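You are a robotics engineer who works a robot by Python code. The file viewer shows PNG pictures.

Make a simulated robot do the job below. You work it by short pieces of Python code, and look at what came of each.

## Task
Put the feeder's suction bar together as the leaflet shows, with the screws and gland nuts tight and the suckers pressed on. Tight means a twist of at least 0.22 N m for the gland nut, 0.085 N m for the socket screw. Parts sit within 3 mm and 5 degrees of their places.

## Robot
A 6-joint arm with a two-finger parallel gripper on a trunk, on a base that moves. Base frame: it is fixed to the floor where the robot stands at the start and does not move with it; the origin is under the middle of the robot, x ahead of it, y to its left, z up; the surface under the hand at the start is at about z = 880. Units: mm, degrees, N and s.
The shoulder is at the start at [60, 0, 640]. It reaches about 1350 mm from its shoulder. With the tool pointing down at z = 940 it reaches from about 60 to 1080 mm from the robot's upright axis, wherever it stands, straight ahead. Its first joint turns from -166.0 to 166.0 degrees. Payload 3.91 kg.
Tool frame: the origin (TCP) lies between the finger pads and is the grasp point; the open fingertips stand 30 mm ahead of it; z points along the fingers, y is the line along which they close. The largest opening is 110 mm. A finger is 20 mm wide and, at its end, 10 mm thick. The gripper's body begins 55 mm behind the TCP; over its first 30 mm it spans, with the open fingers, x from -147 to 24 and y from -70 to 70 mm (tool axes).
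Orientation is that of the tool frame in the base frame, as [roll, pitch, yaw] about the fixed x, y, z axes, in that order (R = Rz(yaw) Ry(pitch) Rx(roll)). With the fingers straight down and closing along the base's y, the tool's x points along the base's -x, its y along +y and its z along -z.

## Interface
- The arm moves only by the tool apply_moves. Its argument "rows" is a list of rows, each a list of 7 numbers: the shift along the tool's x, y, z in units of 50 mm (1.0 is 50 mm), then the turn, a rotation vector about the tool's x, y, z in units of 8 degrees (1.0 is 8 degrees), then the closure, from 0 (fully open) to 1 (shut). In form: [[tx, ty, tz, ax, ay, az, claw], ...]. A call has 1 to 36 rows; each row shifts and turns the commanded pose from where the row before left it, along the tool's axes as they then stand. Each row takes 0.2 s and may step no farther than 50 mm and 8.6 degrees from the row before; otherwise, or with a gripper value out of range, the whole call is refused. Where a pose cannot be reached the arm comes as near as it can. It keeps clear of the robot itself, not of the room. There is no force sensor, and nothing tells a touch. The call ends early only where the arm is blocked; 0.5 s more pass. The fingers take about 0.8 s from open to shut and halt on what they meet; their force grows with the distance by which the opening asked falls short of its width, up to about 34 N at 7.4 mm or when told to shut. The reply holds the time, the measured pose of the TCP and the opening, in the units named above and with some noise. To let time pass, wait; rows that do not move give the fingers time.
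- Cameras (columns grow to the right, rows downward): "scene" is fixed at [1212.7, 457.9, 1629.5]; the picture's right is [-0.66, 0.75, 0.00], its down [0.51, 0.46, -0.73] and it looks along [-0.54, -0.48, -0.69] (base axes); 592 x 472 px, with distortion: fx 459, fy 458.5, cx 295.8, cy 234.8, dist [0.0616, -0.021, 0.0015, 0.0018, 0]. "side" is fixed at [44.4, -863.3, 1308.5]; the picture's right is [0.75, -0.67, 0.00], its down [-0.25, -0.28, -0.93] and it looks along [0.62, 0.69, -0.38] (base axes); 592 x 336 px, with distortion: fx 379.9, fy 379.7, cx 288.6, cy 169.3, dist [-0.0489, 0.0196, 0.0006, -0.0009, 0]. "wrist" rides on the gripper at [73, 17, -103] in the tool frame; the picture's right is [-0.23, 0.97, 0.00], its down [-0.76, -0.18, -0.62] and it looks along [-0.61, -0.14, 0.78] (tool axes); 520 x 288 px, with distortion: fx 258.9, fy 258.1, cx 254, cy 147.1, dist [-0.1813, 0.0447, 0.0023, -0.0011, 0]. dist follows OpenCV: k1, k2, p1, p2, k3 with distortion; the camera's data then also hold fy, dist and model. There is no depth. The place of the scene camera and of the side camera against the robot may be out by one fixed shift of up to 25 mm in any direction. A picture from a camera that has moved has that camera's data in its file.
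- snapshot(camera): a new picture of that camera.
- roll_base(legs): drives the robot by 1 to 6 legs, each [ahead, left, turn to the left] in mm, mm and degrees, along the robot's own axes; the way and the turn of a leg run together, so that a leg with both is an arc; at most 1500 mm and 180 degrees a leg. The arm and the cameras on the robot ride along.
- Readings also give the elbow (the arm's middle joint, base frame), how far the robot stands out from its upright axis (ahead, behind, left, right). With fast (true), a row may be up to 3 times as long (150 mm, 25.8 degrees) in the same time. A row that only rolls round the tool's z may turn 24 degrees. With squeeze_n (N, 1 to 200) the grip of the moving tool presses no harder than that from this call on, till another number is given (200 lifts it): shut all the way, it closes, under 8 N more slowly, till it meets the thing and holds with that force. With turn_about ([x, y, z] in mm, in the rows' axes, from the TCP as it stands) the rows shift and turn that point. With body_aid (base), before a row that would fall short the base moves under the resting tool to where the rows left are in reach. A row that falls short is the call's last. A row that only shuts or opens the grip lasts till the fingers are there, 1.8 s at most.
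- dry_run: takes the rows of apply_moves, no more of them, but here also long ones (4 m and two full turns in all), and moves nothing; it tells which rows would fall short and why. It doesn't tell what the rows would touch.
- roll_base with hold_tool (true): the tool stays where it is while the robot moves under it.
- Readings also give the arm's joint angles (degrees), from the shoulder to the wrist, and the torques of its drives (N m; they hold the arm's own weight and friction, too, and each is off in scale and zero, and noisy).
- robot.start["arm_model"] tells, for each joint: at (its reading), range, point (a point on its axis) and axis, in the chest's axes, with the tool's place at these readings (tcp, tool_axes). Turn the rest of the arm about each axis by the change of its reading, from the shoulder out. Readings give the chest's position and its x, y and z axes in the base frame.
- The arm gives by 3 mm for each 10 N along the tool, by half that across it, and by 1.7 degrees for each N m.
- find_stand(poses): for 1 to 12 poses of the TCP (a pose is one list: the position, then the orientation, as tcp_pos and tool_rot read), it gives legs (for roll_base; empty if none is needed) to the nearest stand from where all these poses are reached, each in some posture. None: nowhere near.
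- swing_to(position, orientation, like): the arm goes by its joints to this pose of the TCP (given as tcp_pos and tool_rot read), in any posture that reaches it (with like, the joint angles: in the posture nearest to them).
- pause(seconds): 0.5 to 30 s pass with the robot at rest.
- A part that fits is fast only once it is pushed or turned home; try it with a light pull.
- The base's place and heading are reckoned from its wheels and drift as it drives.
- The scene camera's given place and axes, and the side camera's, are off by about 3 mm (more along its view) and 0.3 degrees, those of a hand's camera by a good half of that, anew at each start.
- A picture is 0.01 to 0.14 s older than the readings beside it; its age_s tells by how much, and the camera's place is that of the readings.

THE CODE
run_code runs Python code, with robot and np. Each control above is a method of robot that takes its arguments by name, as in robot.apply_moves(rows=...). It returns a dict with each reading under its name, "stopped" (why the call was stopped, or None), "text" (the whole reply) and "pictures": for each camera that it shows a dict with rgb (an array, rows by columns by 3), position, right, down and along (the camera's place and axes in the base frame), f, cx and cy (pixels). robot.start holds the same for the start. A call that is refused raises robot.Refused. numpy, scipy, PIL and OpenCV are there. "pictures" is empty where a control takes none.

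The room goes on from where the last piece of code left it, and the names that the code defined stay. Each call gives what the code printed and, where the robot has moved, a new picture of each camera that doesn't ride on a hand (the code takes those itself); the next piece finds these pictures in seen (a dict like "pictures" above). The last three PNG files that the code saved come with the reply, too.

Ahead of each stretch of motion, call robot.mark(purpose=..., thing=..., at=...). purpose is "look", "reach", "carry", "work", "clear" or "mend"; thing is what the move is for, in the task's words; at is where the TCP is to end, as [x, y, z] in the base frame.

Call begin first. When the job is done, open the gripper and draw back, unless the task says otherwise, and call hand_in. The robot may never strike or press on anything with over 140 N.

Request:
begin()

```text
The code runs in /workdir/runs/start0.
t: 0.0
tcp_pos: [462.4, -442.0, 1161.6]
tool_rot: [179.9, 0.0, -180.0]
opening: 110.0
joint angles: [47.8, 1.4, 0.0, 79.0, 0.0, 99.5, -47.8]
joint torques: [-0.28, -24.35, 0.77, -19.62, -0.27, 0.42, -0.01]
elbow: [100.4, -45.6, 1230.4]
robot x, y, heading: [0.9, -1.1, -0.2]
stands out: [610.0, 305.0, 305.0, 512.0]
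chest position: [61.3, -1.1, 638.8]
chest axes: [[1.0, 0.0, -0.0024], [0.0, 1.0, 0.0016], [0.0024, -0.0016, 1.0]]
at 0 s; pictures: scene, side
```

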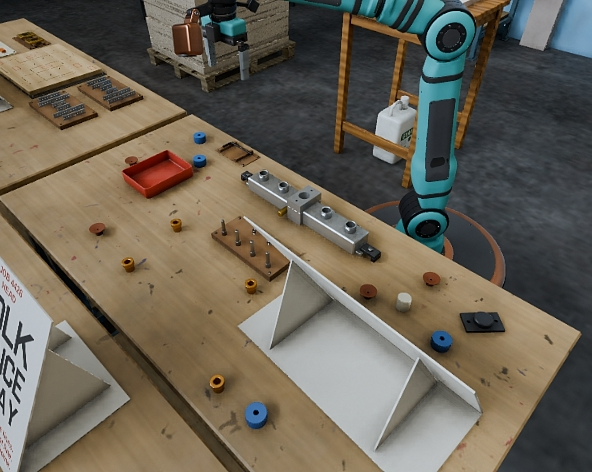

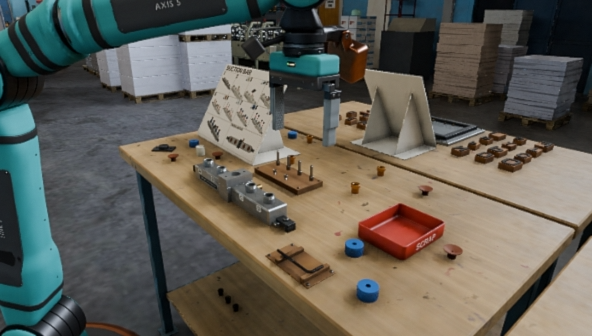

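```python
import cv2, json
from PIL import Image
s=robot.start
for k,v in s.items():
    if k!='pictures': print(k,v)
for k,p in s['pictures'].items():
    print(k,{a:b for a,b in p.items() if a!='rgb'})
def save(img,name,sc=1,box=None):
    if box is not None:
        img=img[box[1]:box[3],box[0]:box[2]]
    im=cv2.resize(img,None,fx=sc,fy=sc,interpolation=cv2.INTER_CUBIC)
    Image.fromarray(im).save(name)
w=robot.snapshot(camera='wrist')
print({a:b for a,b in w['pictures']['wrist'].items() if a!='rgb'})
save(w['pictures']['wrist']['rgb'],'w.png',2)
save(s['pictures']['side']['rgb'],'side.png',4,(130,50,480,320))
save(s['pictures']['scene']['rgb'],'scene.png',3,(60,110,540,450))
```

```text
stopped None
text t: 0.0
tcp_pos: [462.4, -442.0, 1161.6]
tool_rot: [179.9, 0.0, -180.0]
opening: 110.0
joint angles: [47.8, 1.4, 0.0, 79.0, 0.0, 99.5, -47.8]
joint torques: [-0.28, -24.35, 0.77, -19.62, -0.27, 0.42, -0.01]
elbow: [100.4, -45.6, 1230.4]
robot x, y, heading: [0.9, -1.1, -0.2]
stands out: [610.0, 305.0, 305.0, 512.0]
chest position: [61.3, -1.1, 638.8]
chest axes: [[1.0, 0.0, -0.0024], [0.0, 1.0, 0.0016], [0.0024, -0.0016, 1.0]]
t 0.0
tcp_pos [462.4, -442.0, 1161.6]
tool_rot [179.9, 0.0, -180.0]
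opening 110.0
joint angles [47.8, 1.4, 0.0, 79.0, 0.0, 99.5, -47.8]
joint torques [-0.28, -24.35, 0.77, -19.62, -0.27, 0.42, -0.01]
elbow [100.4, -45.6, 1230.4]
robot x, y, heading [0.9, -1.1, -0.2]
stands out [610.0, 305.0, 305.0, 512.0]
chest position [61.3, -1.1, 638.8]
chest axes [[1.0, 0.0, -0.0024], [0.0, 1.0, 0.0016], [0.0024, -0.0016, 1.0]]
arm_model {'at': [47.83, 1.44, 0.0, 79.02, 0.03, 99.46, -47.84], 'range': [[-164.0, 164.0], [-84.0, 118.0], [0.0, 0.0], [2.0, 147.0], [-164.0, 164.0], [-115.0, 115.0], [-172.0, 172.0]], 'point': [[-1.2, 0.8, -149.3], [-1.5, 1.0, 0.7], [1.0, -2.0, 178.5], [38.1, -43.4, 592.3], [148.7, -165.6, 667.3], [394.9, -437.5, 730.0], [395.1, -437.6, 660.0]], 'axis': [[0.0024, -0.0016, -1.0], [0.7412, 0.6713, 0.0007], [0.0, 0.0, 0.0], [0.7412, 0.6713, 0.0007], [0.6616, -0.7307, 0.1684], [0.7411, 0.6713, 0.0011], [0.0036, -0.0023, -1.0]], 'slides': [False, False, False, False, False, False, False], 'tcp': [395.6, -437.9, 525.0], 'tool_axes': [[-1.0, -0.0002, -0.0036], [-0.0002, 1.0, -0.0023], [0.0036, -0.0023, -1.0]]}
scene {'position': array([1212.7,  457.9, 1629.5]), 'right': array([-0.6643,  0.7474,  0.    ]), 'down': array([ 0.512 ,  0.4551, -0.7285]), 'along': array([-0.5445, -0.484 , -0.685 ]), 'f': 459.0, 'cx': 295.8, 'cy': 234.8, 'fy': 458.5, 'dist': array([ 0.0616, -0.021 ,  0.0015,  0.0018,  0.    ]), 'model': 'radial', 'age_s': 0.019}
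wrist {'position': array([ 389.6, -425.4, 1264.8]), 'right': array([2.262e-01, 9.741e-01, 9.000e-04]), 'down': array([ 0.7633, -0.1778,  0.6211]), 'along': array([ 0.6051, -0.1399, -0.7837]), 'f': 258.9, 'cx': 254.0, 'cy': 147.1, 'fy': 258.1, 'dist': array([-0.1813,  0.0447,  0.0023, -0.0011,  0.    ]), 'model': 'radial', 'age_s': 0.019}
side {'position': array([  44.4, -863.3, 1308.5]), 'right': array([ 0.7465, -0.6654,  0.    ]), 'down': array([-0.2498, -0.2803, -0.9269]), 'along': array([ 0.6167,  0.6919, -0.3754]), 'f': 379.9, 'cx': 288.6, 'cy': 169.3, 'fy': 379.7, 'dist': array([-0.0489,  0.0196,  0.0006, -0.0009,  0.    ]), 'model': 'radial', 'age_s': 0.022}
{'position': array([ 389.6, -425.4, 1264.8]), 'right': array([2.262e-01, 9.741e-01, 9.000e-04]), 'down': array([ 0.7633, -0.1778,  0.6211]), 'along': array([ 0.6051, -0.1399, -0.7837]), 'f': 258.9, 'cx': 254.0, 'cy': 147.1, 'fy': 258.1, 'dist': array([-0.1813,  0.0447,  0.0023, -0.0011,  0.    ]), 'model': 'radial', 'age_s': 0.019}
at 0 s; pictures: w.png, side.png, scene.png
```

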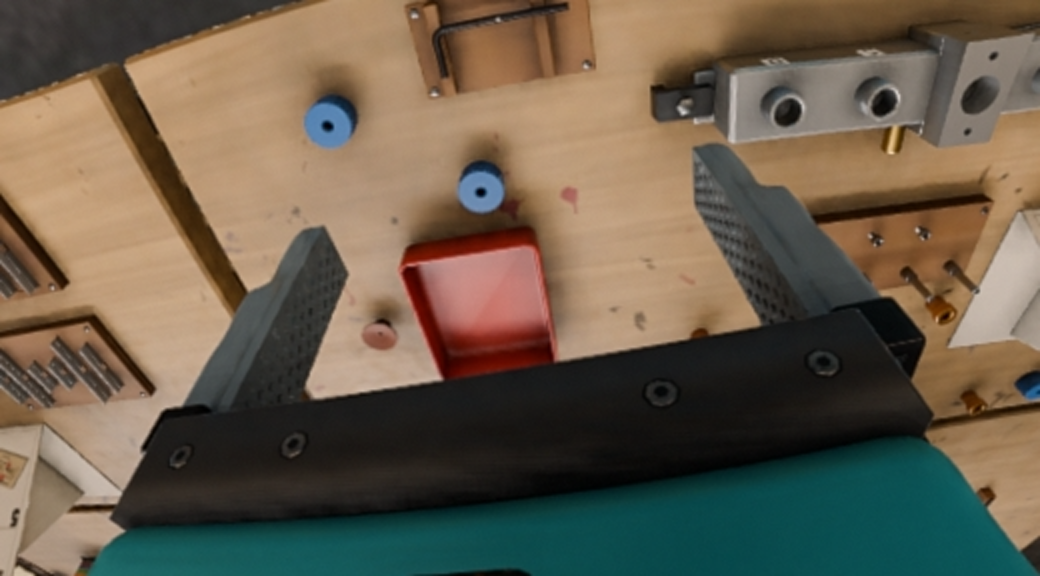

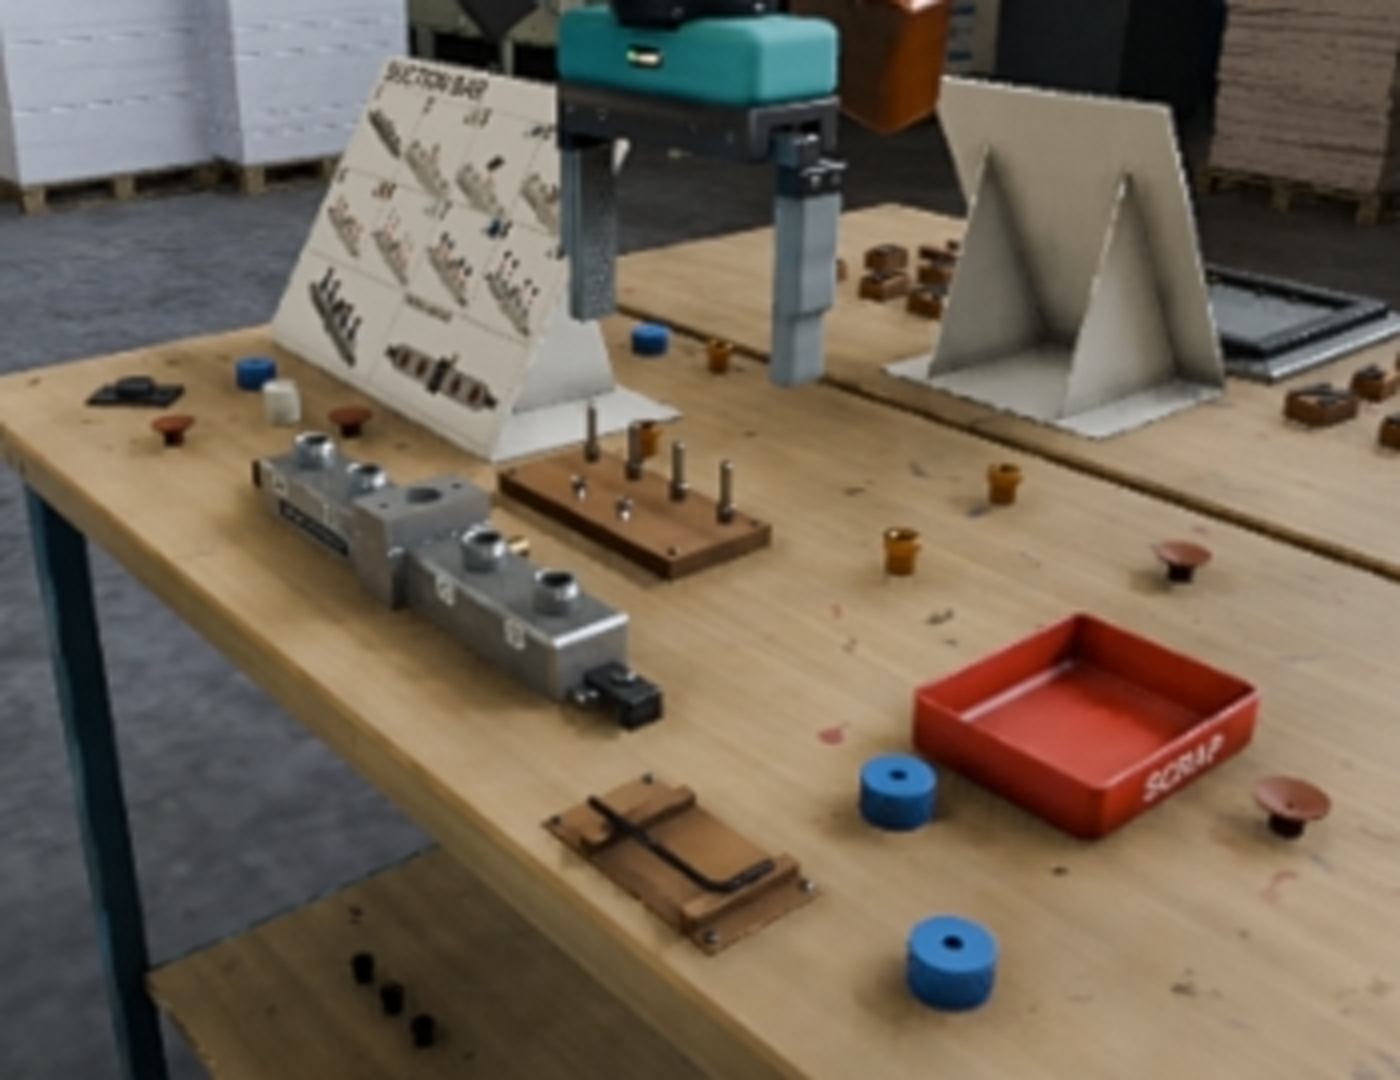

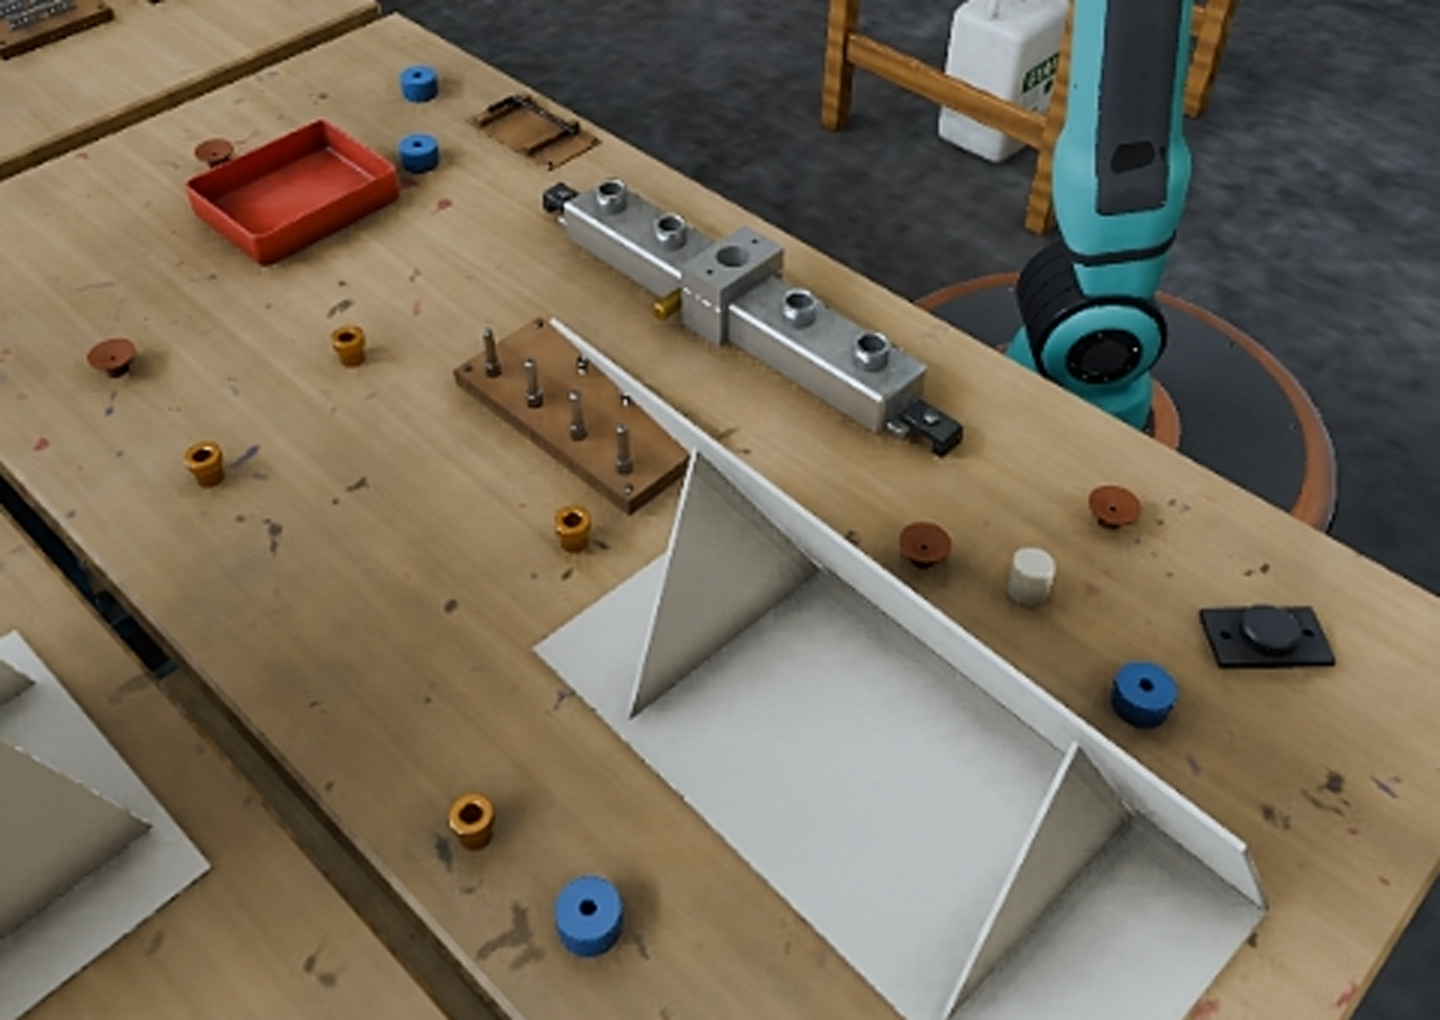

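```python
from scipy.spatial.transform import Rotation as Rot
np.set_printoptions(precision=1,suppress=True)
def Kof(p): return np.array([[p['f'],0,p['cx']],[0,p.get('fy',p['f']),p['cy']],[0,0,1.]])
def Rof(p): return np.array([p['right'],p['down'],p['along']],float).T
def ray(p,uv):
    n=cv2.undistortPointsIter(np.array([[uv]],float),Kof(p),np.array(p['dist'],float),None,None,(cv2.TERM_CRITERIA_COUNT|cv2.TERM_CRITERIA_EPS,100,1e-9))[0,0]
    d=Rof(p)@np.array([n[0],n[1],1.]); return np.array(p['position'],float),d/np.linalg.norm(d)
def onz(p,uv,z):
    o,d=ray(p,uv); return o+d*(z-o[2])/d[2]
def proj(p,X):
    X=np.atleast_2d(np.array(X,float)); c=(X-p['position'])@Rof(p)
    uv,_=cv2.projectPoints(c,np.zeros(3),np.zeros(3),Kof(p),np.array(p['dist'],float)); return uv[:,0,:].squeeze()
def tri(obs):
    A=np.zeros((3,3));b=np.zeros(3);rs=[]
    for p,uv in obs:
        o,d=ray(p,uv);M=np.eye(3)-np.outer(d,d);A+=M;b+=M@o;rs.append((o,M))
    X=np.linalg.solve(A,b); return X,[round(float(np.linalg.norm(M@(X-o))),2) for o,M in rs]
S0=s['pictures']['scene'];D0=s['pictures']['side'];W0=w['pictures']['wrist']
sc=lambda x,y:((x+.5)/3-.5+60,(y+.5)/3-.5+110)
sd=lambda x,y:((x+.5)/4-.5+130,(y+.5)/4-.5+50)
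wr=lambda x,y:((x+.5)/2-.5,(y+.5)/2-.5)
pts={'blue1':(sc(419,75),sd(952,943),wr(328,126)),'blue2':(sc(419,145),sd(898,774),wr(480,192)),
'boss1':(sc(611,188),sd(554,579),wr(786,110)),'boss2':(sc(670,224),sd(484,538),wr(882,100)),
'boss3':(sc(799,300),sd(367,469),None),'boss4':(sc(871,344),sd(315,440),None),
'well':(sc(732,256),sd(423,494),wr(980,95)),
'suckA':(sc(214,151),sd(1292,797),wr(379,335)),'suckB':(sc(112,354),sd(1182,553),None),'suckC':(sc(925,542),sd(350,414),None),'suckD':(sc(1114,506),sd(172,423),None),
'nutA':(sc(348,336),sd(902,536),None),'nutB':(sc(204,453),sd(1005,470),None),'nutC':(sc(573,517),sd(648,427),wr(942,315)),'nutD':(sc(472,810),sd(719,346),None),
'filter':(sc(1033,562),sd(281,385),None),'blue3':(sc(1146,684),sd(256,363),None),'blue4':(sc(588,906),sd(650,329),None),'cover':(sc(1271,625),sd(135,382),None),
'stem1':(sc(488,331),sd(726,463),None),'stem2':(sc(530,362),sd(679,443),None),'stem3':(sc(575,394),sd(635,423),wr(936,302)),'stem4':(sc(622,428),sd(592,405),wr(975,290)),
'leafTL':(sc(1243,848),sd(388,58),None),'leafBL':(sc(1266,910),sd(272,333),None),'scr1':(sc(582,362),sd(624,506),wr(876,240)),'scr2':(sc(626,398),sd(579,484),wr(923,233))}
P0={}
for k,(a,b,c) in pts.items():
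    X,r=tri([(S0,a),(D0,b)]);P0[k]=X
    print(k,X,r, tri([(S0,a),(D0,b),(W0,c)]) if c else '')
print(onz(D0,sd(492,460),880),onz(D0,sd(272,333),880),onz(S0,sc(535,650),880))
```

```text
blue1 [ 487.3 -572.2  892.8] [4.85, 4.85] (array([ 484.9, -578.3,  895. ]), [4.85, 8.32, 7.44])
blue2 [ 569.1 -475.2  893.1] [4.0, 4.0] (array([ 566.5, -482.3,  894.2]), [4.21, 8.06, 7.71])
boss1 [ 532.1 -253.5  930.8] [4.91, 4.91] (array([ 531.3, -257.8,  929.9]), [3.1, 7.5, 4.89])
boss2 [ 535.7 -181.1  930.6] [4.54, 4.54] (array([ 535.2, -184.2,  929.5]), [2.97, 6.53, 3.81])
boss3 [542.1 -38.6 931.1] [3.38, 3.38] 
boss4 [545.3  34.2 930.5] [3.53, 3.53] 
well [ 539.4 -110.1  936. ] [3.84, 3.84] (array([ 539.8, -111.3,  935.5]), [2.68, 5.04, 2.39])
suckA [ 701.9 -613.7  889.3] [3.6, 3.6] (array([ 697.8, -620.5,  890.8]), [4.85, 7.69, 7.74])
suckB [ 918.4 -429.3  890.4] [3.2, 3.2] 
suckC [649.3 161.5 891.7] [3.16, 3.16] 
suckD [531.5 240.7 890.4] [3.42, 3.42] 
nutA [ 786.3 -300.3  898.5] [3.65, 3.65] 
nutB [ 935.3 -274.9  898.6] [2.96, 2.96] 
nutC [800.3 -32.6 897.6] [2.03, 2.03] (array([801.8, -35.3, 897.3]), [1.06, 5.02, 5.93])
nutD [994.2  84.1 898. ] [2.33, 2.33] 
filter [625.5 230.  904.7] [2.92, 2.92] 
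blue3 [654.9 330.1 894.2] [2.11, 2.11] 
blue4 [989.2 173.3 895.4] [2.02, 2.02] 
cover [555.9 366.6 889.2] [2.04, 2.04] 
stem1 [ 730.8 -190.8  932.2] [3.87, 3.87] 
stem2 [ 733.2 -141.6  931.9] [3.76, 3.76] 
stem3 [735.6 -91.8 932.6] [3.3, 3.3] (array([738.5, -91.5, 934.2]), [1.34, 5.73, 4.5])
stem4 [737.5 -41.8 932.7] [3.63, 3.63] (array([738.4, -44.2, 932. ]), [1.43, 5.98, 4.63])
leafTL [ 878.7  434.5 1134.5] [1.55, 1.55] 
leafBL [734.3 447.6 880.7] [1.37, 1.37] 
scr1 [ 682.5 -140.8  897.8] [3.85, 3.85] (array([ 683.5, -143.2,  897.5]), [1.64, 6.19, 4.66])
scr2 [687.1 -87.6 896.5] [4.43, 4.43] (array([687.7, -90.4, 895.6]), [2.23, 6.89, 4.8])
[690.8  29.5 880. ] [735.4 452.3 880. ] [888.2  17.7 880. ]
at 0 s; pictures: none, as the robot has not moved
```

```python
def Rrpy(r): return Rot.from_euler('xyz',r,degrees=True).as_matrix()
def rpy(R): return Rot.from_matrix(R).as_euler('xyz',degrees=True)
def Rz(a): return Rot.from_euler('z',a,degrees=True).as_matrix()
RD=np.diag([-1.,1,-1])
def down(yaw=0): return Rz(yaw)@RD
def orth(R):
    u,_,v=np.linalg.svd(R);return u@v
CT=np.array([73.,17,-103]); CR=orth(np.array([[-.2262,.9741,0],[-.7633,-.1778,-.6211],[-.6051,-.1399,.7837]]).T)
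class St: pass
G=St(); G.p=np.array(s['tcp_pos'],float); G.R=down(0); G.c=0.; G.log=[]; G.pics=[]
def clawof(op): return float(np.clip(1-op/110,0,1))
def mkrows(poses,p=None,R=None):
    p=G.p.copy() if p is None else p; R=G.R.copy() if R is None else R; rows=[]
    for q,Q,c in poses:
        t=R.T@(q-p)/50; a=Rot.from_matrix(R.T@Q).as_rotvec(degrees=True)/8
        rows.append([*map(float,t),*map(float,a),float(c)]); p=q;R=Q
    return rows
def plan(wps,v=42,w=7.5,blend=25,ease=True):
    # wps: list of (p,R or None,claw or None); smooth polyline
    ps=[G.p.copy()];Rs=[G.R.copy()];cs=[G.c]
    for wp in wps:
        ps.append(np.array(wp[0],float)); Rs.append(Rs[-1] if len(wp)<2 or wp[1] is None else wp[1]); cs.append(cs[-1] if len(wp)<3 or wp[2] is None else wp[2])
    L=[0]
    for i in range(1,len(ps)):
        L.append(L[-1]+max(np.linalg.norm(ps[i]-ps[i-1])/v,Rot.from_matrix(Rs[i-1].T@Rs[i]).magnitude()*57.3/w,1e-3))
    L=np.array(L);T=L[-1]
    def at(u):
        i=min(max(np.searchsorted(L,u)-1,0),len(L)-2); f=np.clip((u-L[i])/(L[i+1]-L[i]),0,1)
        return ps[i]+f*(ps[i+1]-ps[i]), Rs[i]@Rot.from_rotvec(f*Rot.from_matrix(Rs[i].T@Rs[i+1]).as_rotvec()).as_matrix(), cs[i]+f*(cs[i+1]-cs[i])
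    n=int(np.ceil(T))+(1 if ease and T>1.5 else 0); n=max(n,1)
    st=np.ones(n)
    if ease and T>1.5: st[0]=.55; st[-1]=.45
    us=np.cumsum(st)/st.sum()*T
    return [at(u) for u in us]
def run(poses,show=True,**kw):
    r=None
    for i in range(0,len(poses),36):
        ch=poses[i:i+36]; r=robot.apply_moves(rows=mkrows(ch),**kw)
        G.p,G.R,G.c=ch[-1][0].copy(),orth(ch[-1][1]),ch[-1][2]; G.r=r
        G.log.append((G.p.copy(),G.R.copy(),G.c,{k:v for k,v in r.items() if k not in('pictures','text')}))
        if r['stopped']:
            print('STOPPED',r['text']); raise RuntimeError('stopped')
    if show: rep(r)
    return r
def rep(r):
    e=np.array(r['tcp_pos'])-G.p; a=Rot.from_matrix(Rrpy(r['tool_rot'])@G.R.T).as_rotvec(degrees=True)
    print('t',r['t'],'tcp',r['tcp_pos'],'err',e,'rot err',np.round(a,2).tolist(),'open',r['opening'],'q',r['joint angles'],'tq',r['joint torques'])
def go(*wps,v=42,w=7.5,show=True,**kw): return run(plan(wps,v,w),show,**kw)
def dry(*wps,v=42,w=7.5):
    r=robot.dry_run(rows=mkrows(plan(wps,v,w))[:36]); print(r['text'])
def snap(cam='wrist',name=None,scale=2,box=None,n=1):
    rs=[robot.snapshot(camera=cam) for i in range(n)]
    p=dict(rs[-1]['pictures'][cam])
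    if n>1:
        p['rgb']=np.mean([r['pictures'][cam]['rgb'] for r in rs],0).round().astype(np.uint8)
        for k in('position','right','down','along'): p[k]=np.mean([r['pictures'][cam][k] for r in rs],0)
    p['cmd']=(G.p.copy(),G.R.copy(),G.c);p['cam']=cam
    p['read']=[{k:v for k,v in r.items() if k not in('pictures','text')} for r in rs]
    G.pics.append(p);p['id']=len(G.pics)-1
    if name: save(p['rgb'],name,scale,box)
    return p
BL=np.array([734.,450,880]);BR=np.array([691.,29,880]);TL=np.array([878.,435,1134])
ex=(BR-BL)/np.linalg.norm(BR-BL); ey=(TL-BL);ey-=ex*(ey@ex);H=np.linalg.norm(ey);ey/=H;nn=np.cross(ex,ey)
print(ex,ey,nn,H,np.linalg.norm(BR-BL))
def leafview(u,v_,d,pitch=11):
    T=BL+ex*u+ey*v_; C=T+nn*d
    Rc=np.array([-ex,ey,-nn]).T@Rot.from_euler('x',-pitch,degrees=True).as_matrix()
    Rt=Rc@CR.T; return C-Rt@CT,Rt,dict(position=C,right=Rc[:,0],down=Rc[:,1],along=Rc[:,2],f=258.9,fy=258.1,cx=254,cy=147.1,dist=W0['dist'])
p,Rt,cam=leafview(212,190,260)
print(p,rpy(Rt),proj(cam,[BL,BR,TL,TL+BR-BL]))
for pt in [(0,55,30),(0,-55,30),(-147,70,-55),(-147,-70,-55),(-147,0,-150)]:
    X=p+Rt@np.array(pt);print(X,(X-BL)@nn)
dry(([480,-150,1130],down(0)),(p,Rt))
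print(robot.snapshot(camera='wrist').keys())
```

```text
[-0.1 -1.   0. ] [ 0.5 -0.1  0.9] [-0.9  0.1  0.5] 292.3643540565803 423.19026453830435
[ 699.6  240.3 1128.1] [-171.6   32.  -170.4] [[456.3 -76.9]
 [ 50.3 -78.1]
 [433.9 190.6]
 [ 73.2 190.8]]
[ 710.9  293.  1096.1] 113.13349939035758
[ 720.8  184.3 1109.7] 101.72138724293686
[ 786.6  333.4 1243.4] 124.25769484173821
[ 799.1  195.1 1260.7] 109.73318847229375
[ 741.5  269.5 1331.8] 201.34083266872176
every row is in reach
dict_keys(['stopped', 'text', 'taken', 'pictures'])
at 0 s; pictures: scene, side
```

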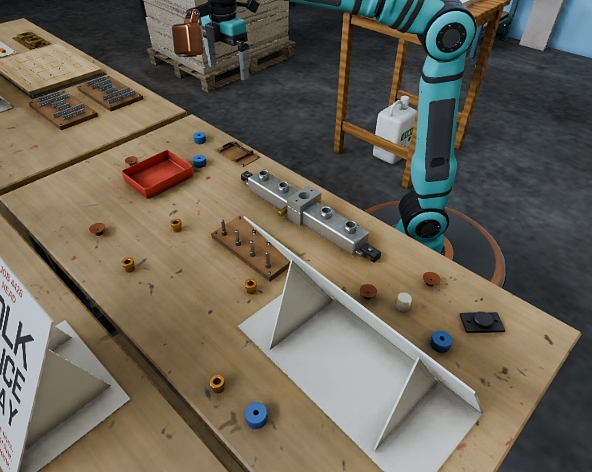

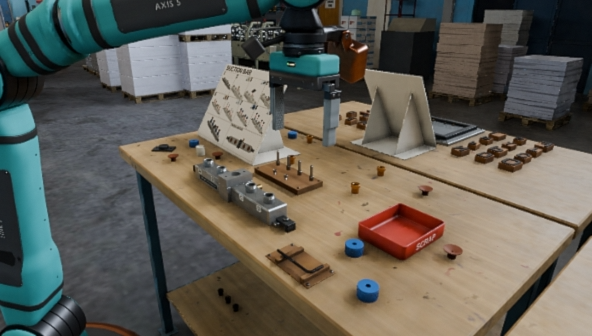

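```python
p,Rt,cam=leafview(212,170,270)
robot.mark(purpose='look',thing='leaflet',at=p.tolist())
r=go(([585,-110,1110],down(8)))
print(r['pictures'].keys())
a=snap(name='a.png',n=3); print(a['read'][0])
go((p,Rt))
b=snap(n=6); save(b['rgb'][::-1,::-1],'b.png',3)
```

```text
t 3.5 tcp [583.4, -109.6, 1111.8] err [-1.6  0.4  1.8] rot err [-0.1, -0.01, -0.1] open 110.0 q [11.8, -5.5, 0.0, 91.5, 0.0, 93.9, -19.7] tq [0.08, -17.18, 1.07, -19.93, -0.3, 0.28, -0.03]
dict_keys([])
{'stopped': None, 'taken': ''}
t 7.0 tcp [679.2, 244.1, 1114.9] err [-1.9  1.9 -0.8] rot err [-0.25, 0.22, -0.26] open 110.0 q [-26.8, -2.6, 0.0, 91.5, -19.2, 63.9, 24.0] tq [-0.19, -21.83, 0.95, -21.17, -0.77, -0.22, -0.01]
at 7 s; pictures: scene, side, a.png, b.png
```

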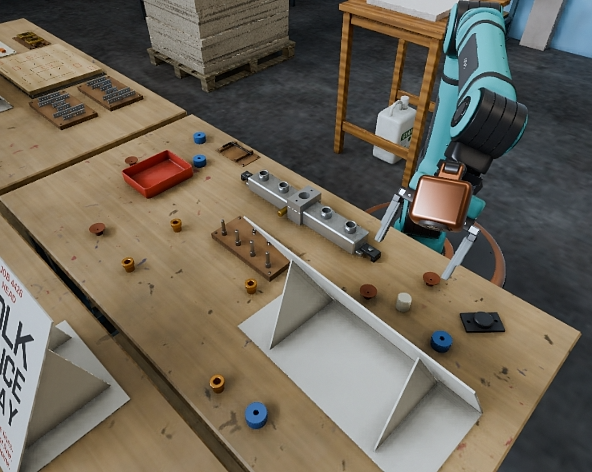

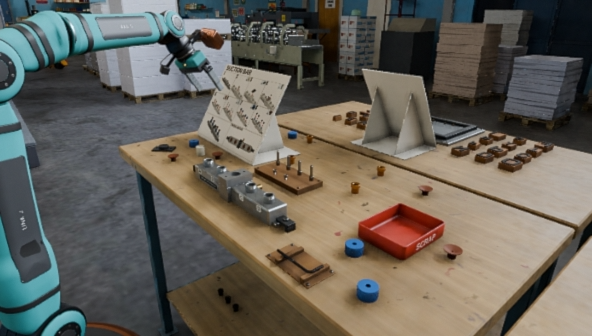

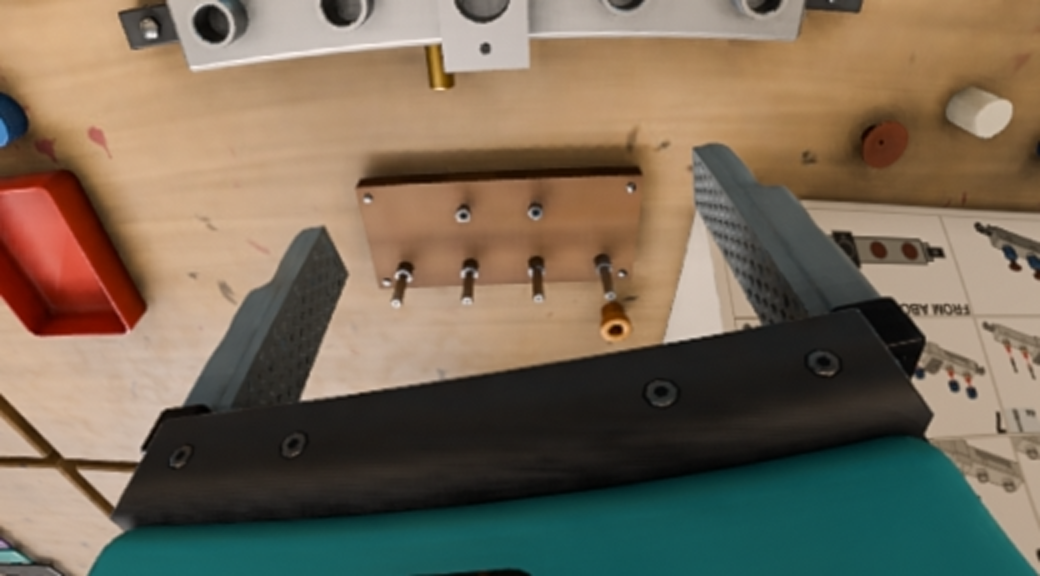

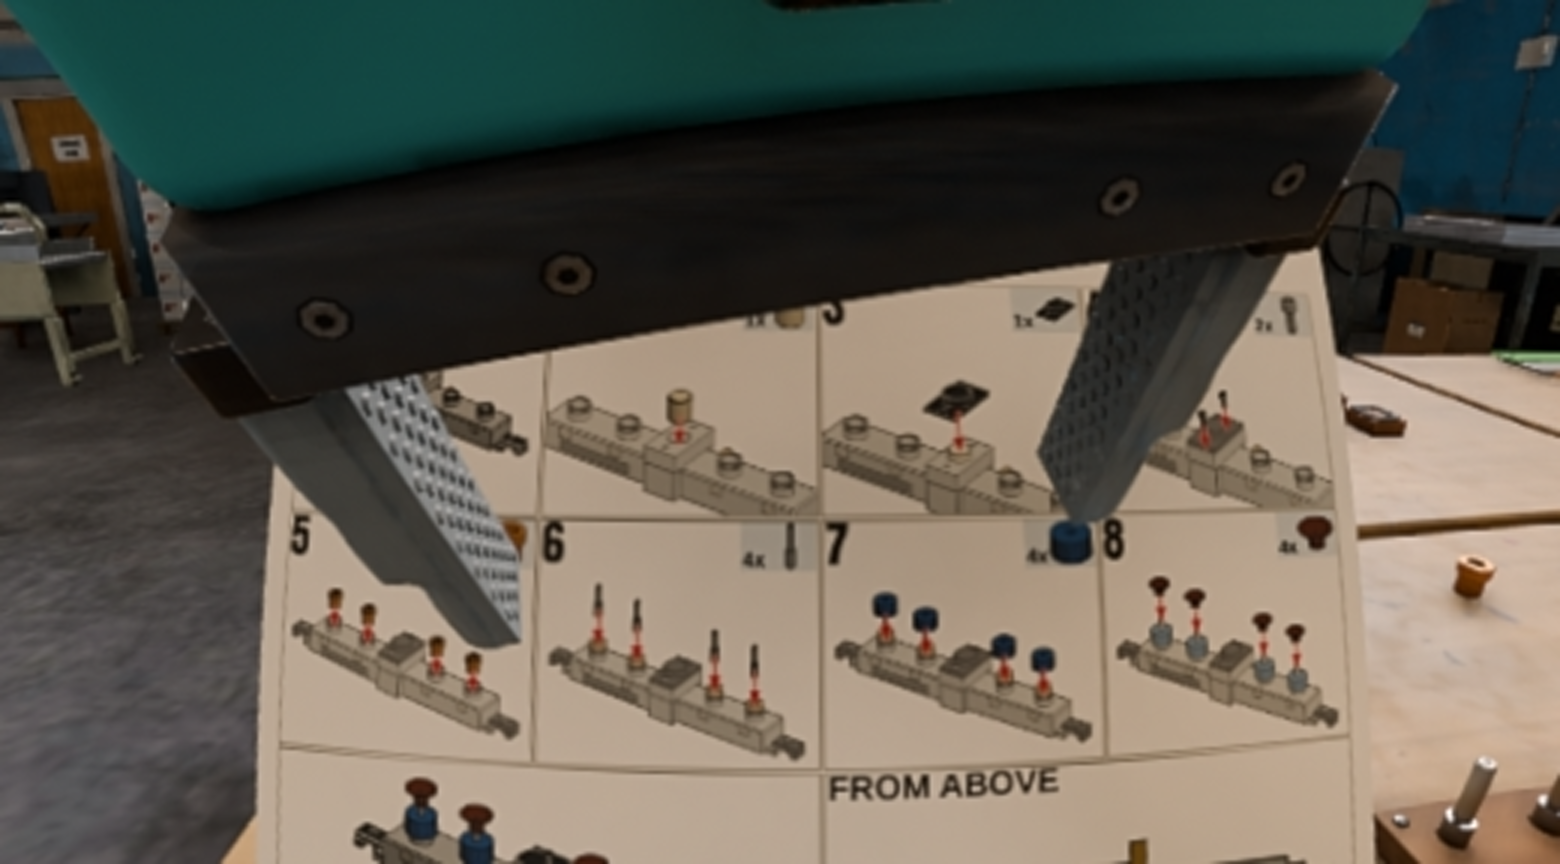

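```python
B=b['rgb'][::-1,::-1]
save(B,'b1.png',8,(85,165,280,260))
save(B,'b2.png',8,(270,165,460,260))
save(B,'b3.png',6,(170,85,460,180))
```

```text
at 7 s; pictures: b1.png, b2.png, b3.png
```

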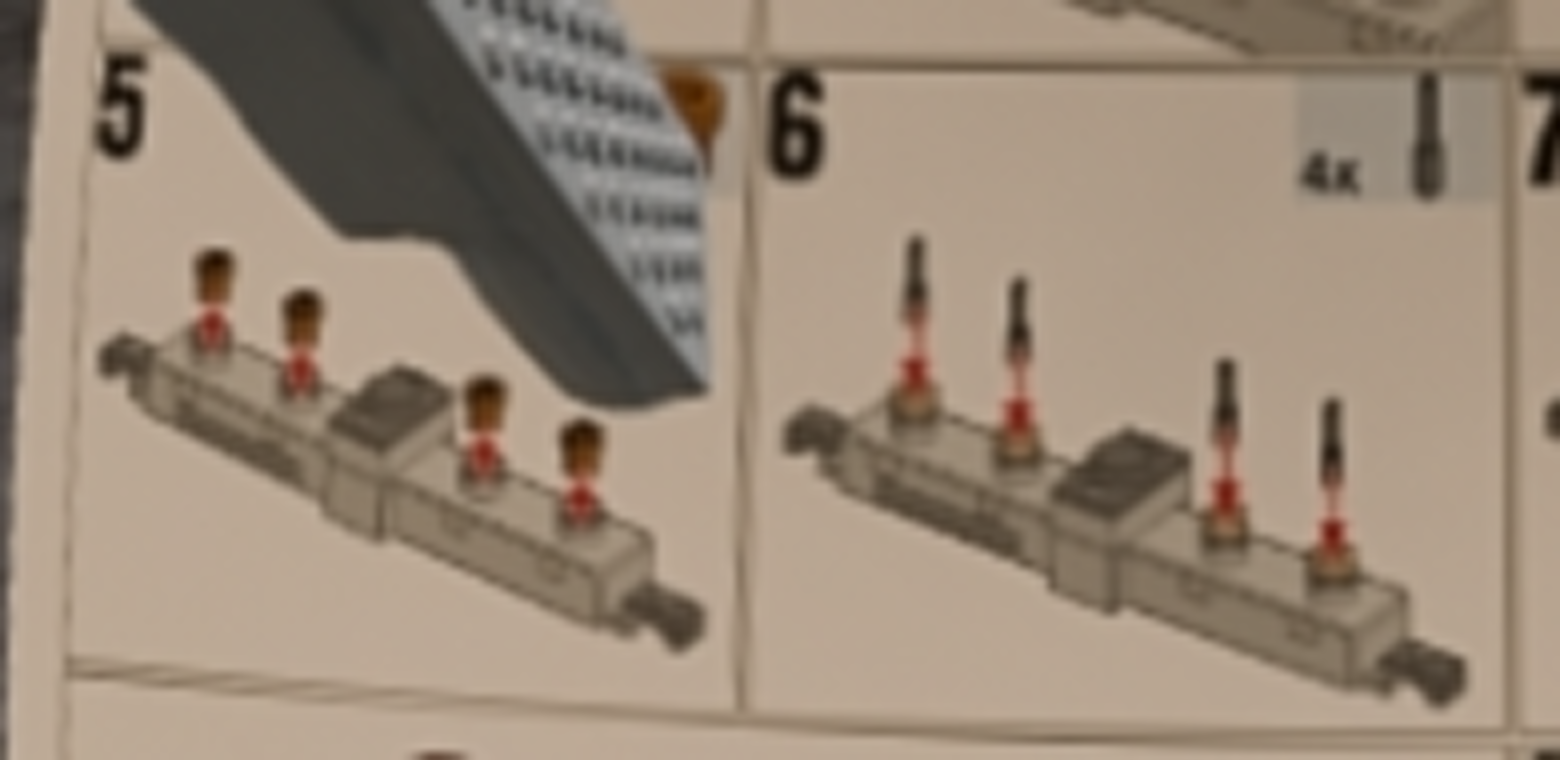

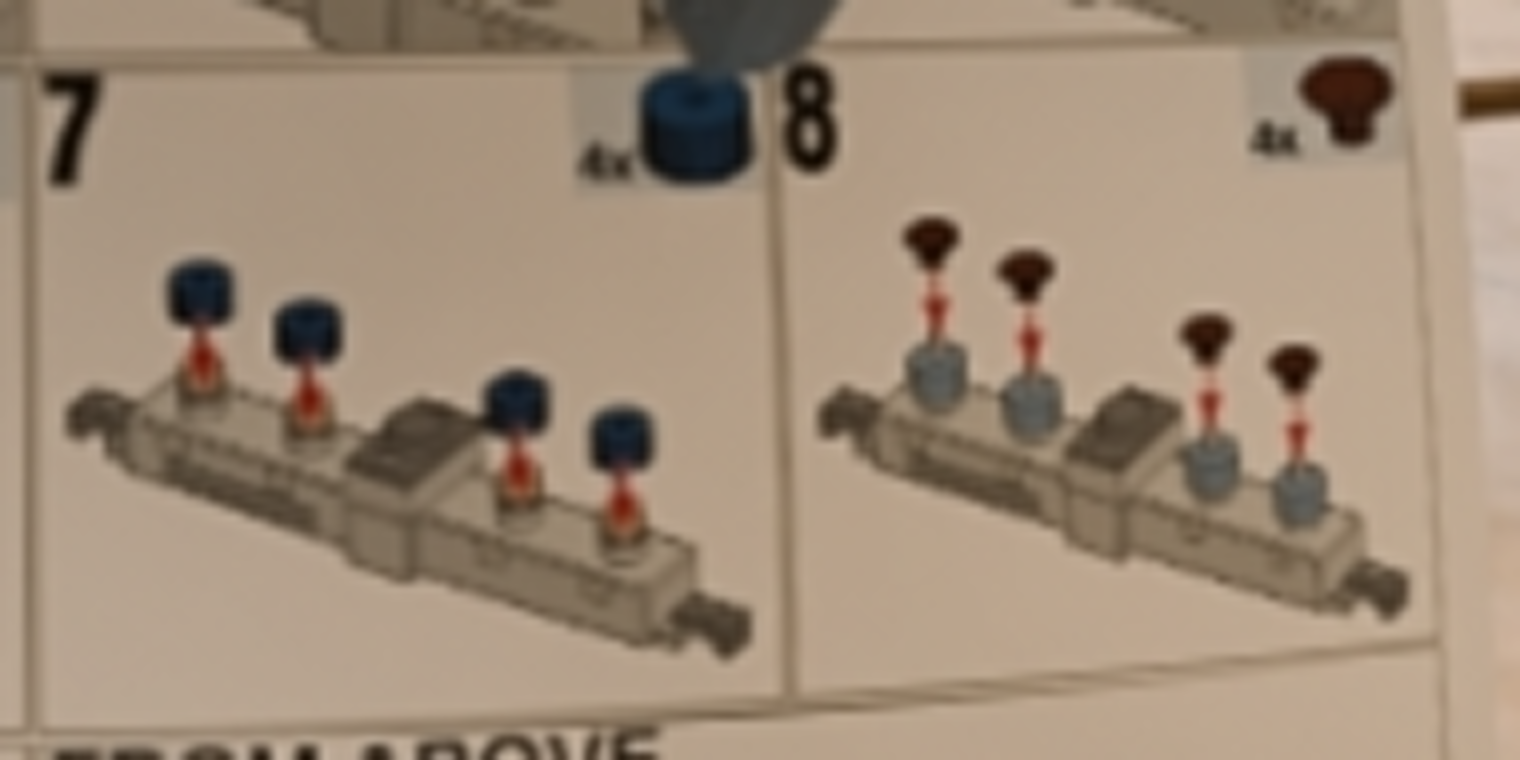

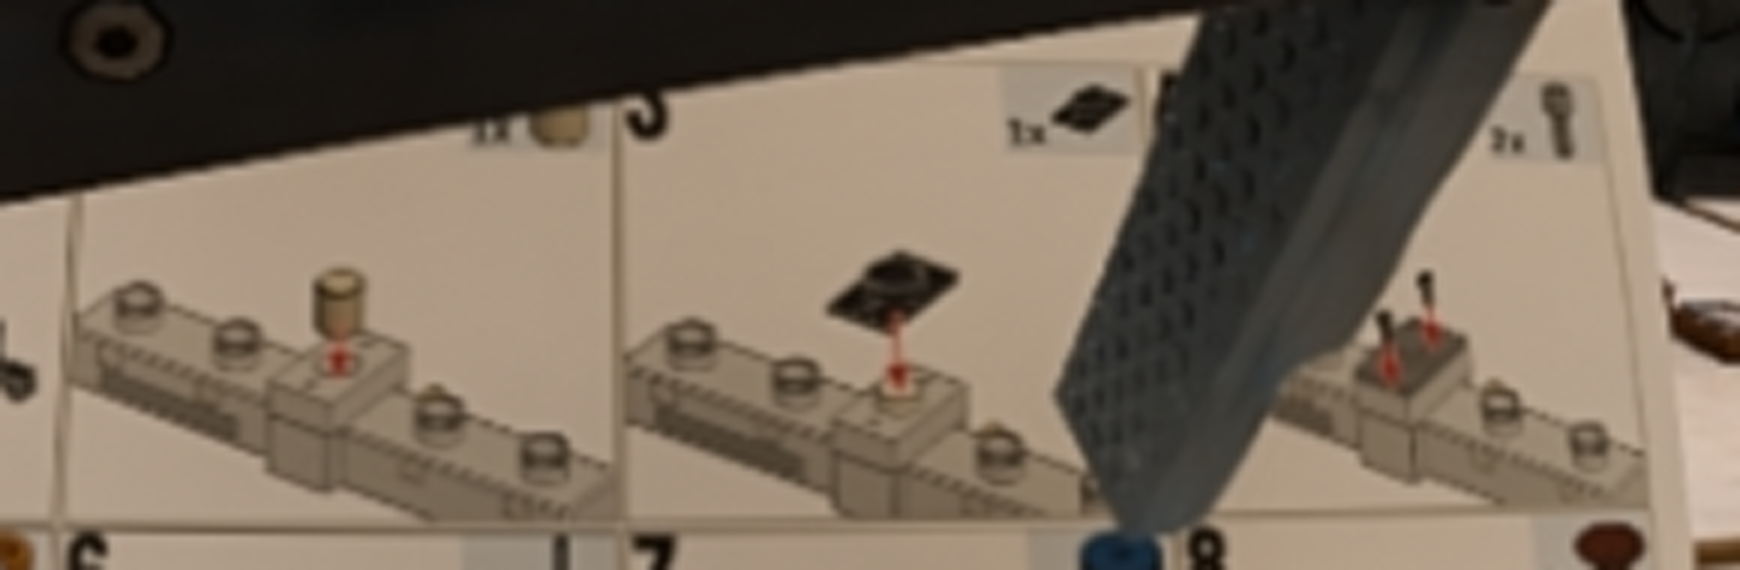

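```python
import time
t0=time.time()
rs=[robot.snapshot(camera='wrist') for i in range(12)]
print(time.time()-t0, rs[0]['text'])
np.set_printoptions(precision=2,suppress=True)
Ps=np.array([r['pictures']['wrist']['position'] for r in rs]);print(Ps, Ps.std(0))
print(np.array([Rot.from_matrix(orth(Rof(r['pictures']['wrist']))@CR.T@G.R.T).as_rotvec(degrees=True) for r in rs]))
print('cmd cam',G.p+G.R@CT)
for p_ in (a,b):
    print(p_['position']-(p_['cmd'][0]+p_['cmd'][1]@CT))
print(np.std([r['pictures']['wrist']['rgb'].astype(float) for r in rs],0).mean())
save(a['rgb'],'a1.png',8,(165,70,335,180))
save(a['rgb'],'a2.png',4,(50,0,440,60))
print(G.r['text'])
```

```text
4.956502676010132 taken
[[ 561.   257.4 1163.1]
 [ 561.   257.4 1163.1]
 [ 561.   257.4 1163.1]
 [ 561.   257.4 1163.1]
 [ 561.   257.4 1163.1]
 [ 561.   257.4 1163.1]
 [ 561.   257.4 1163.1]
 [ 561.   257.4 1163.1]
 [ 561.   257.4 1163.1]
 [ 561.   257.4 1163.1]
 [ 561.   257.4 1163.1]
 [ 561.   257.4 1163.1]] [0. 0. 0.]
[[-0.23  0.05 -0.19]
 [-0.23  0.05 -0.19]
 [-0.23  0.05 -0.19]
 [-0.23  0.05 -0.19]
 [-0.23  0.05 -0.19]
 [-0.23  0.05 -0.19]
 [-0.23  0.05 -0.19]
 [-0.23  0.05 -0.19]
 [-0.23  0.05 -0.19]
 [-0.23  0.05 -0.19]
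 [-0.23  0.05 -0.19]
 [-0.23  0.05 -0.19]]
cmd cam [ 562.85  254.38 1161.4 ]
[-0.24  0.63  4.2 ]
[-1.85  3.02  1.7 ]
2.518635031158279
t: 7.0
tcp_pos: [679.2, 244.1, 1114.9]
tool_rot: [-171.4, 31.7, -170.5]
opening: 110.0
joint angles: [-26.8, -2.6, 0.0, 91.5, -19.2, 63.9, 24.0]
joint torques: [-0.19, -21.83, 0.95, -21.17, -0.77, -0.22, -0.01]
elbow: [75.5, 9.3, 1231.4]
joints allow a turn about the tool's z of: [140.0, -190.0]
robot x, y, heading: [0.9, -1.1, -0.2]
stands out: [776.0, 305.0, 325.0, 305.0]
chest position: [61.3, -0.1, 639.5]
chest axes: [[1.0, 0.0, -0.0027], [0.0, 1.0, -0.0009], [0.0027, 0.0009, 1.0]]
at 7 s; pictures: a1.png, a2.png
```

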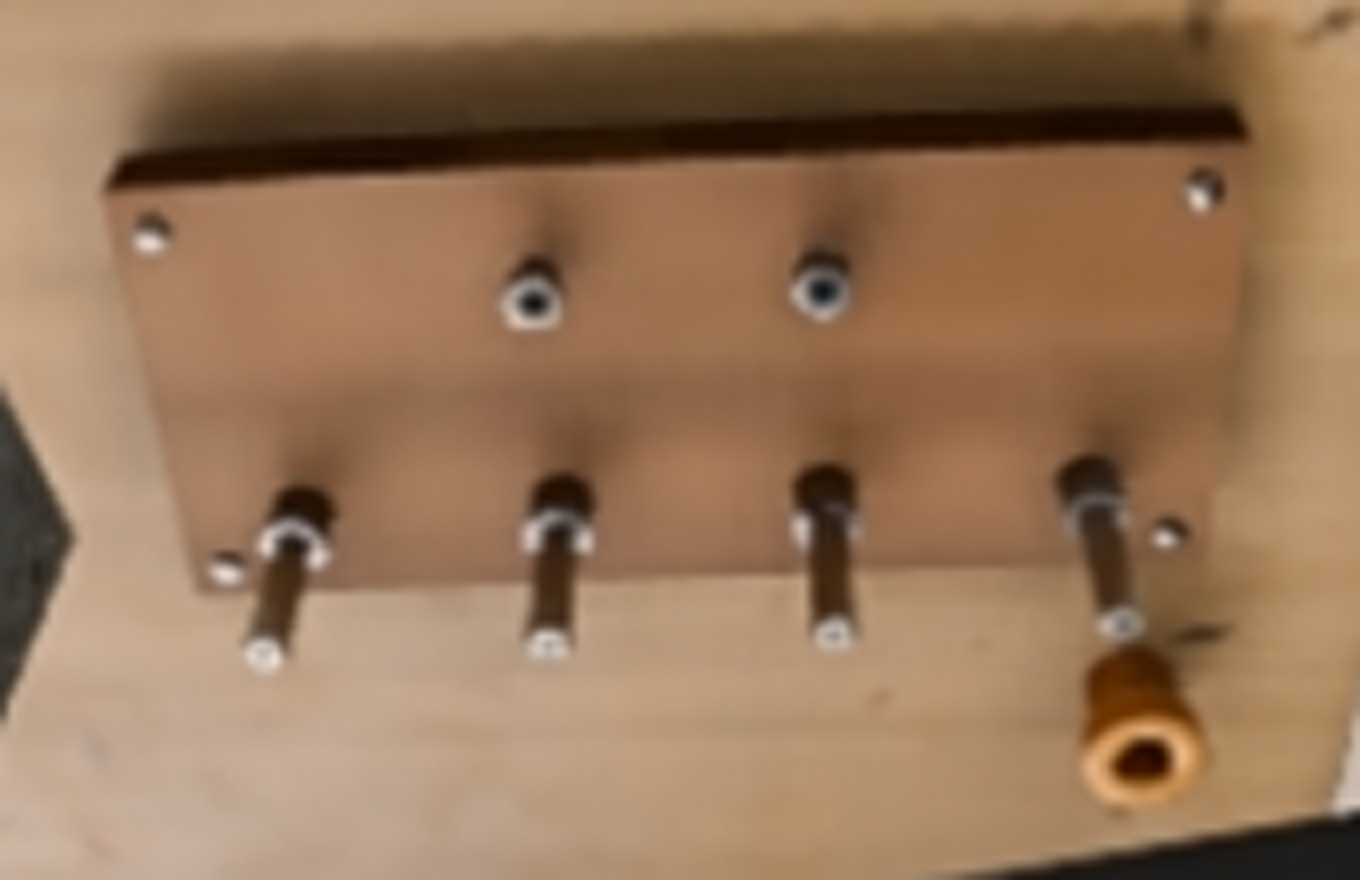

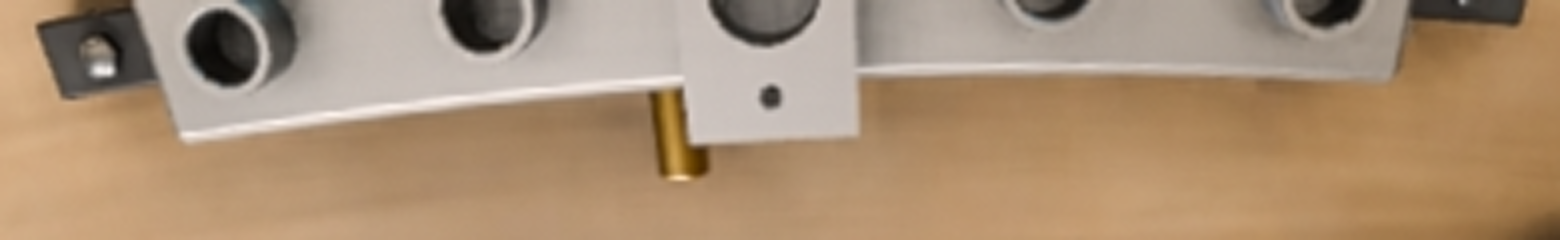

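```python
print('filter',tri([(S0,pts['filter'][0]),(D0,pts['filter'][1]),(a,wr(993,118))]), onz(a,wr(993,118),906))
print('suckC',onz(a,wr(884,144),893),P0['suckC'])
cc=[onz(S0,sc(*u),884) for u in [(1200,610),(1314,606),(1335,661),(1218,665)]];print(np.array(cc))
for i in range(4): d=cc[(i+1)%4]-cc[i];print(np.linalg.norm(d),np.degrees(np.arctan2(d[1],d[0])))
GP=np.array([(x,y,z) for x in np.linspace(-147,24,6) for y in(-70,0,70) for z in(-55,-85,-130)]+[(x,y,z) for x in(-10,10) for y in(-70,70) for z in (-20,-50)]+[(x,y,z) for x in(55,100) for y in(-20,50) for z in(-85,-130)],float)
LP=np.array([BL+ex*u+ey*v_ for u in np.linspace(0,423,60) for v_ in np.linspace(0,293,42)])
from scipy.spatial import cKDTree
LT=cKDTree(LP)
def clear(poses):
    m=[]
    for q,Q,c in poses:
        h=55*(1-c)+12
        F=np.array([(x,y,z) for x in(-10,10) for y in(-h,h) for z in (30,0)])
        X=q+np.vstack([GP,F])@Q.T; m.append(LT.query(X)[0].min())
    return np.round(m).astype(int).tolist()
fp=np.array([625.,229,1000])
pl=plan([((625,229,1060),down(60),.3),(fp,down(75),clawof(55))]);print(clear(pl)); print(clear([(np.array([625,229,925.]),down(75),.5)]))
```

```text
filter (array([627.28, 229.55, 904.79]), [1.44, 4.52, 3.13]) [629.34 226.26 906.  ]
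suckC [653.29 154.96 893.  ] [649.34 161.48 891.67]
[[573.41 325.45 884.  ]
 [520.31 379.06 884.  ]
 [553.34 407.21 884.  ]
 [605.84 354.13 884.  ]]
75.45998546449617 134.72988462447174
43.39554517932052 40.431065089504436
74.65359309530179 -45.31305152610467
43.28670389436193 -138.5100315450597
[105, 102, 101, 94, 86, 82, 80, 80, 82, 82, 81, 81]
[44]
at 7 s; pictures: none, as the robot has not moved
```

```python
robot.mark(purpose='reach',thing='filter',at=[629,226,925])
go(((627,226,1060),down(60),.3),((629,226,985),down(75),clawof(55)))
c=snap(name='c.png',n=4,scale=3)
def camres(p_): return p_['position']-(p_['cmd'][0]+p_['cmd'][1]@CT)
print(camres(c))
```

```text
t 10.0 tcp [626.6, 226.0, 986.3] err [-2.4  0.   1.3] rot err [-0.1, 0.03, 0.3] open 55.2 q [-21.8, 1.2, 0.0, 97.6, 0.0, 81.2, -53.5] tq [-0.97, -25.44, 0.92, -20.49, -0.07, 0.46, 0.03]
[-1.89  2.31  2.7 ]
at 10 s; pictures: scene, side, c.png
```

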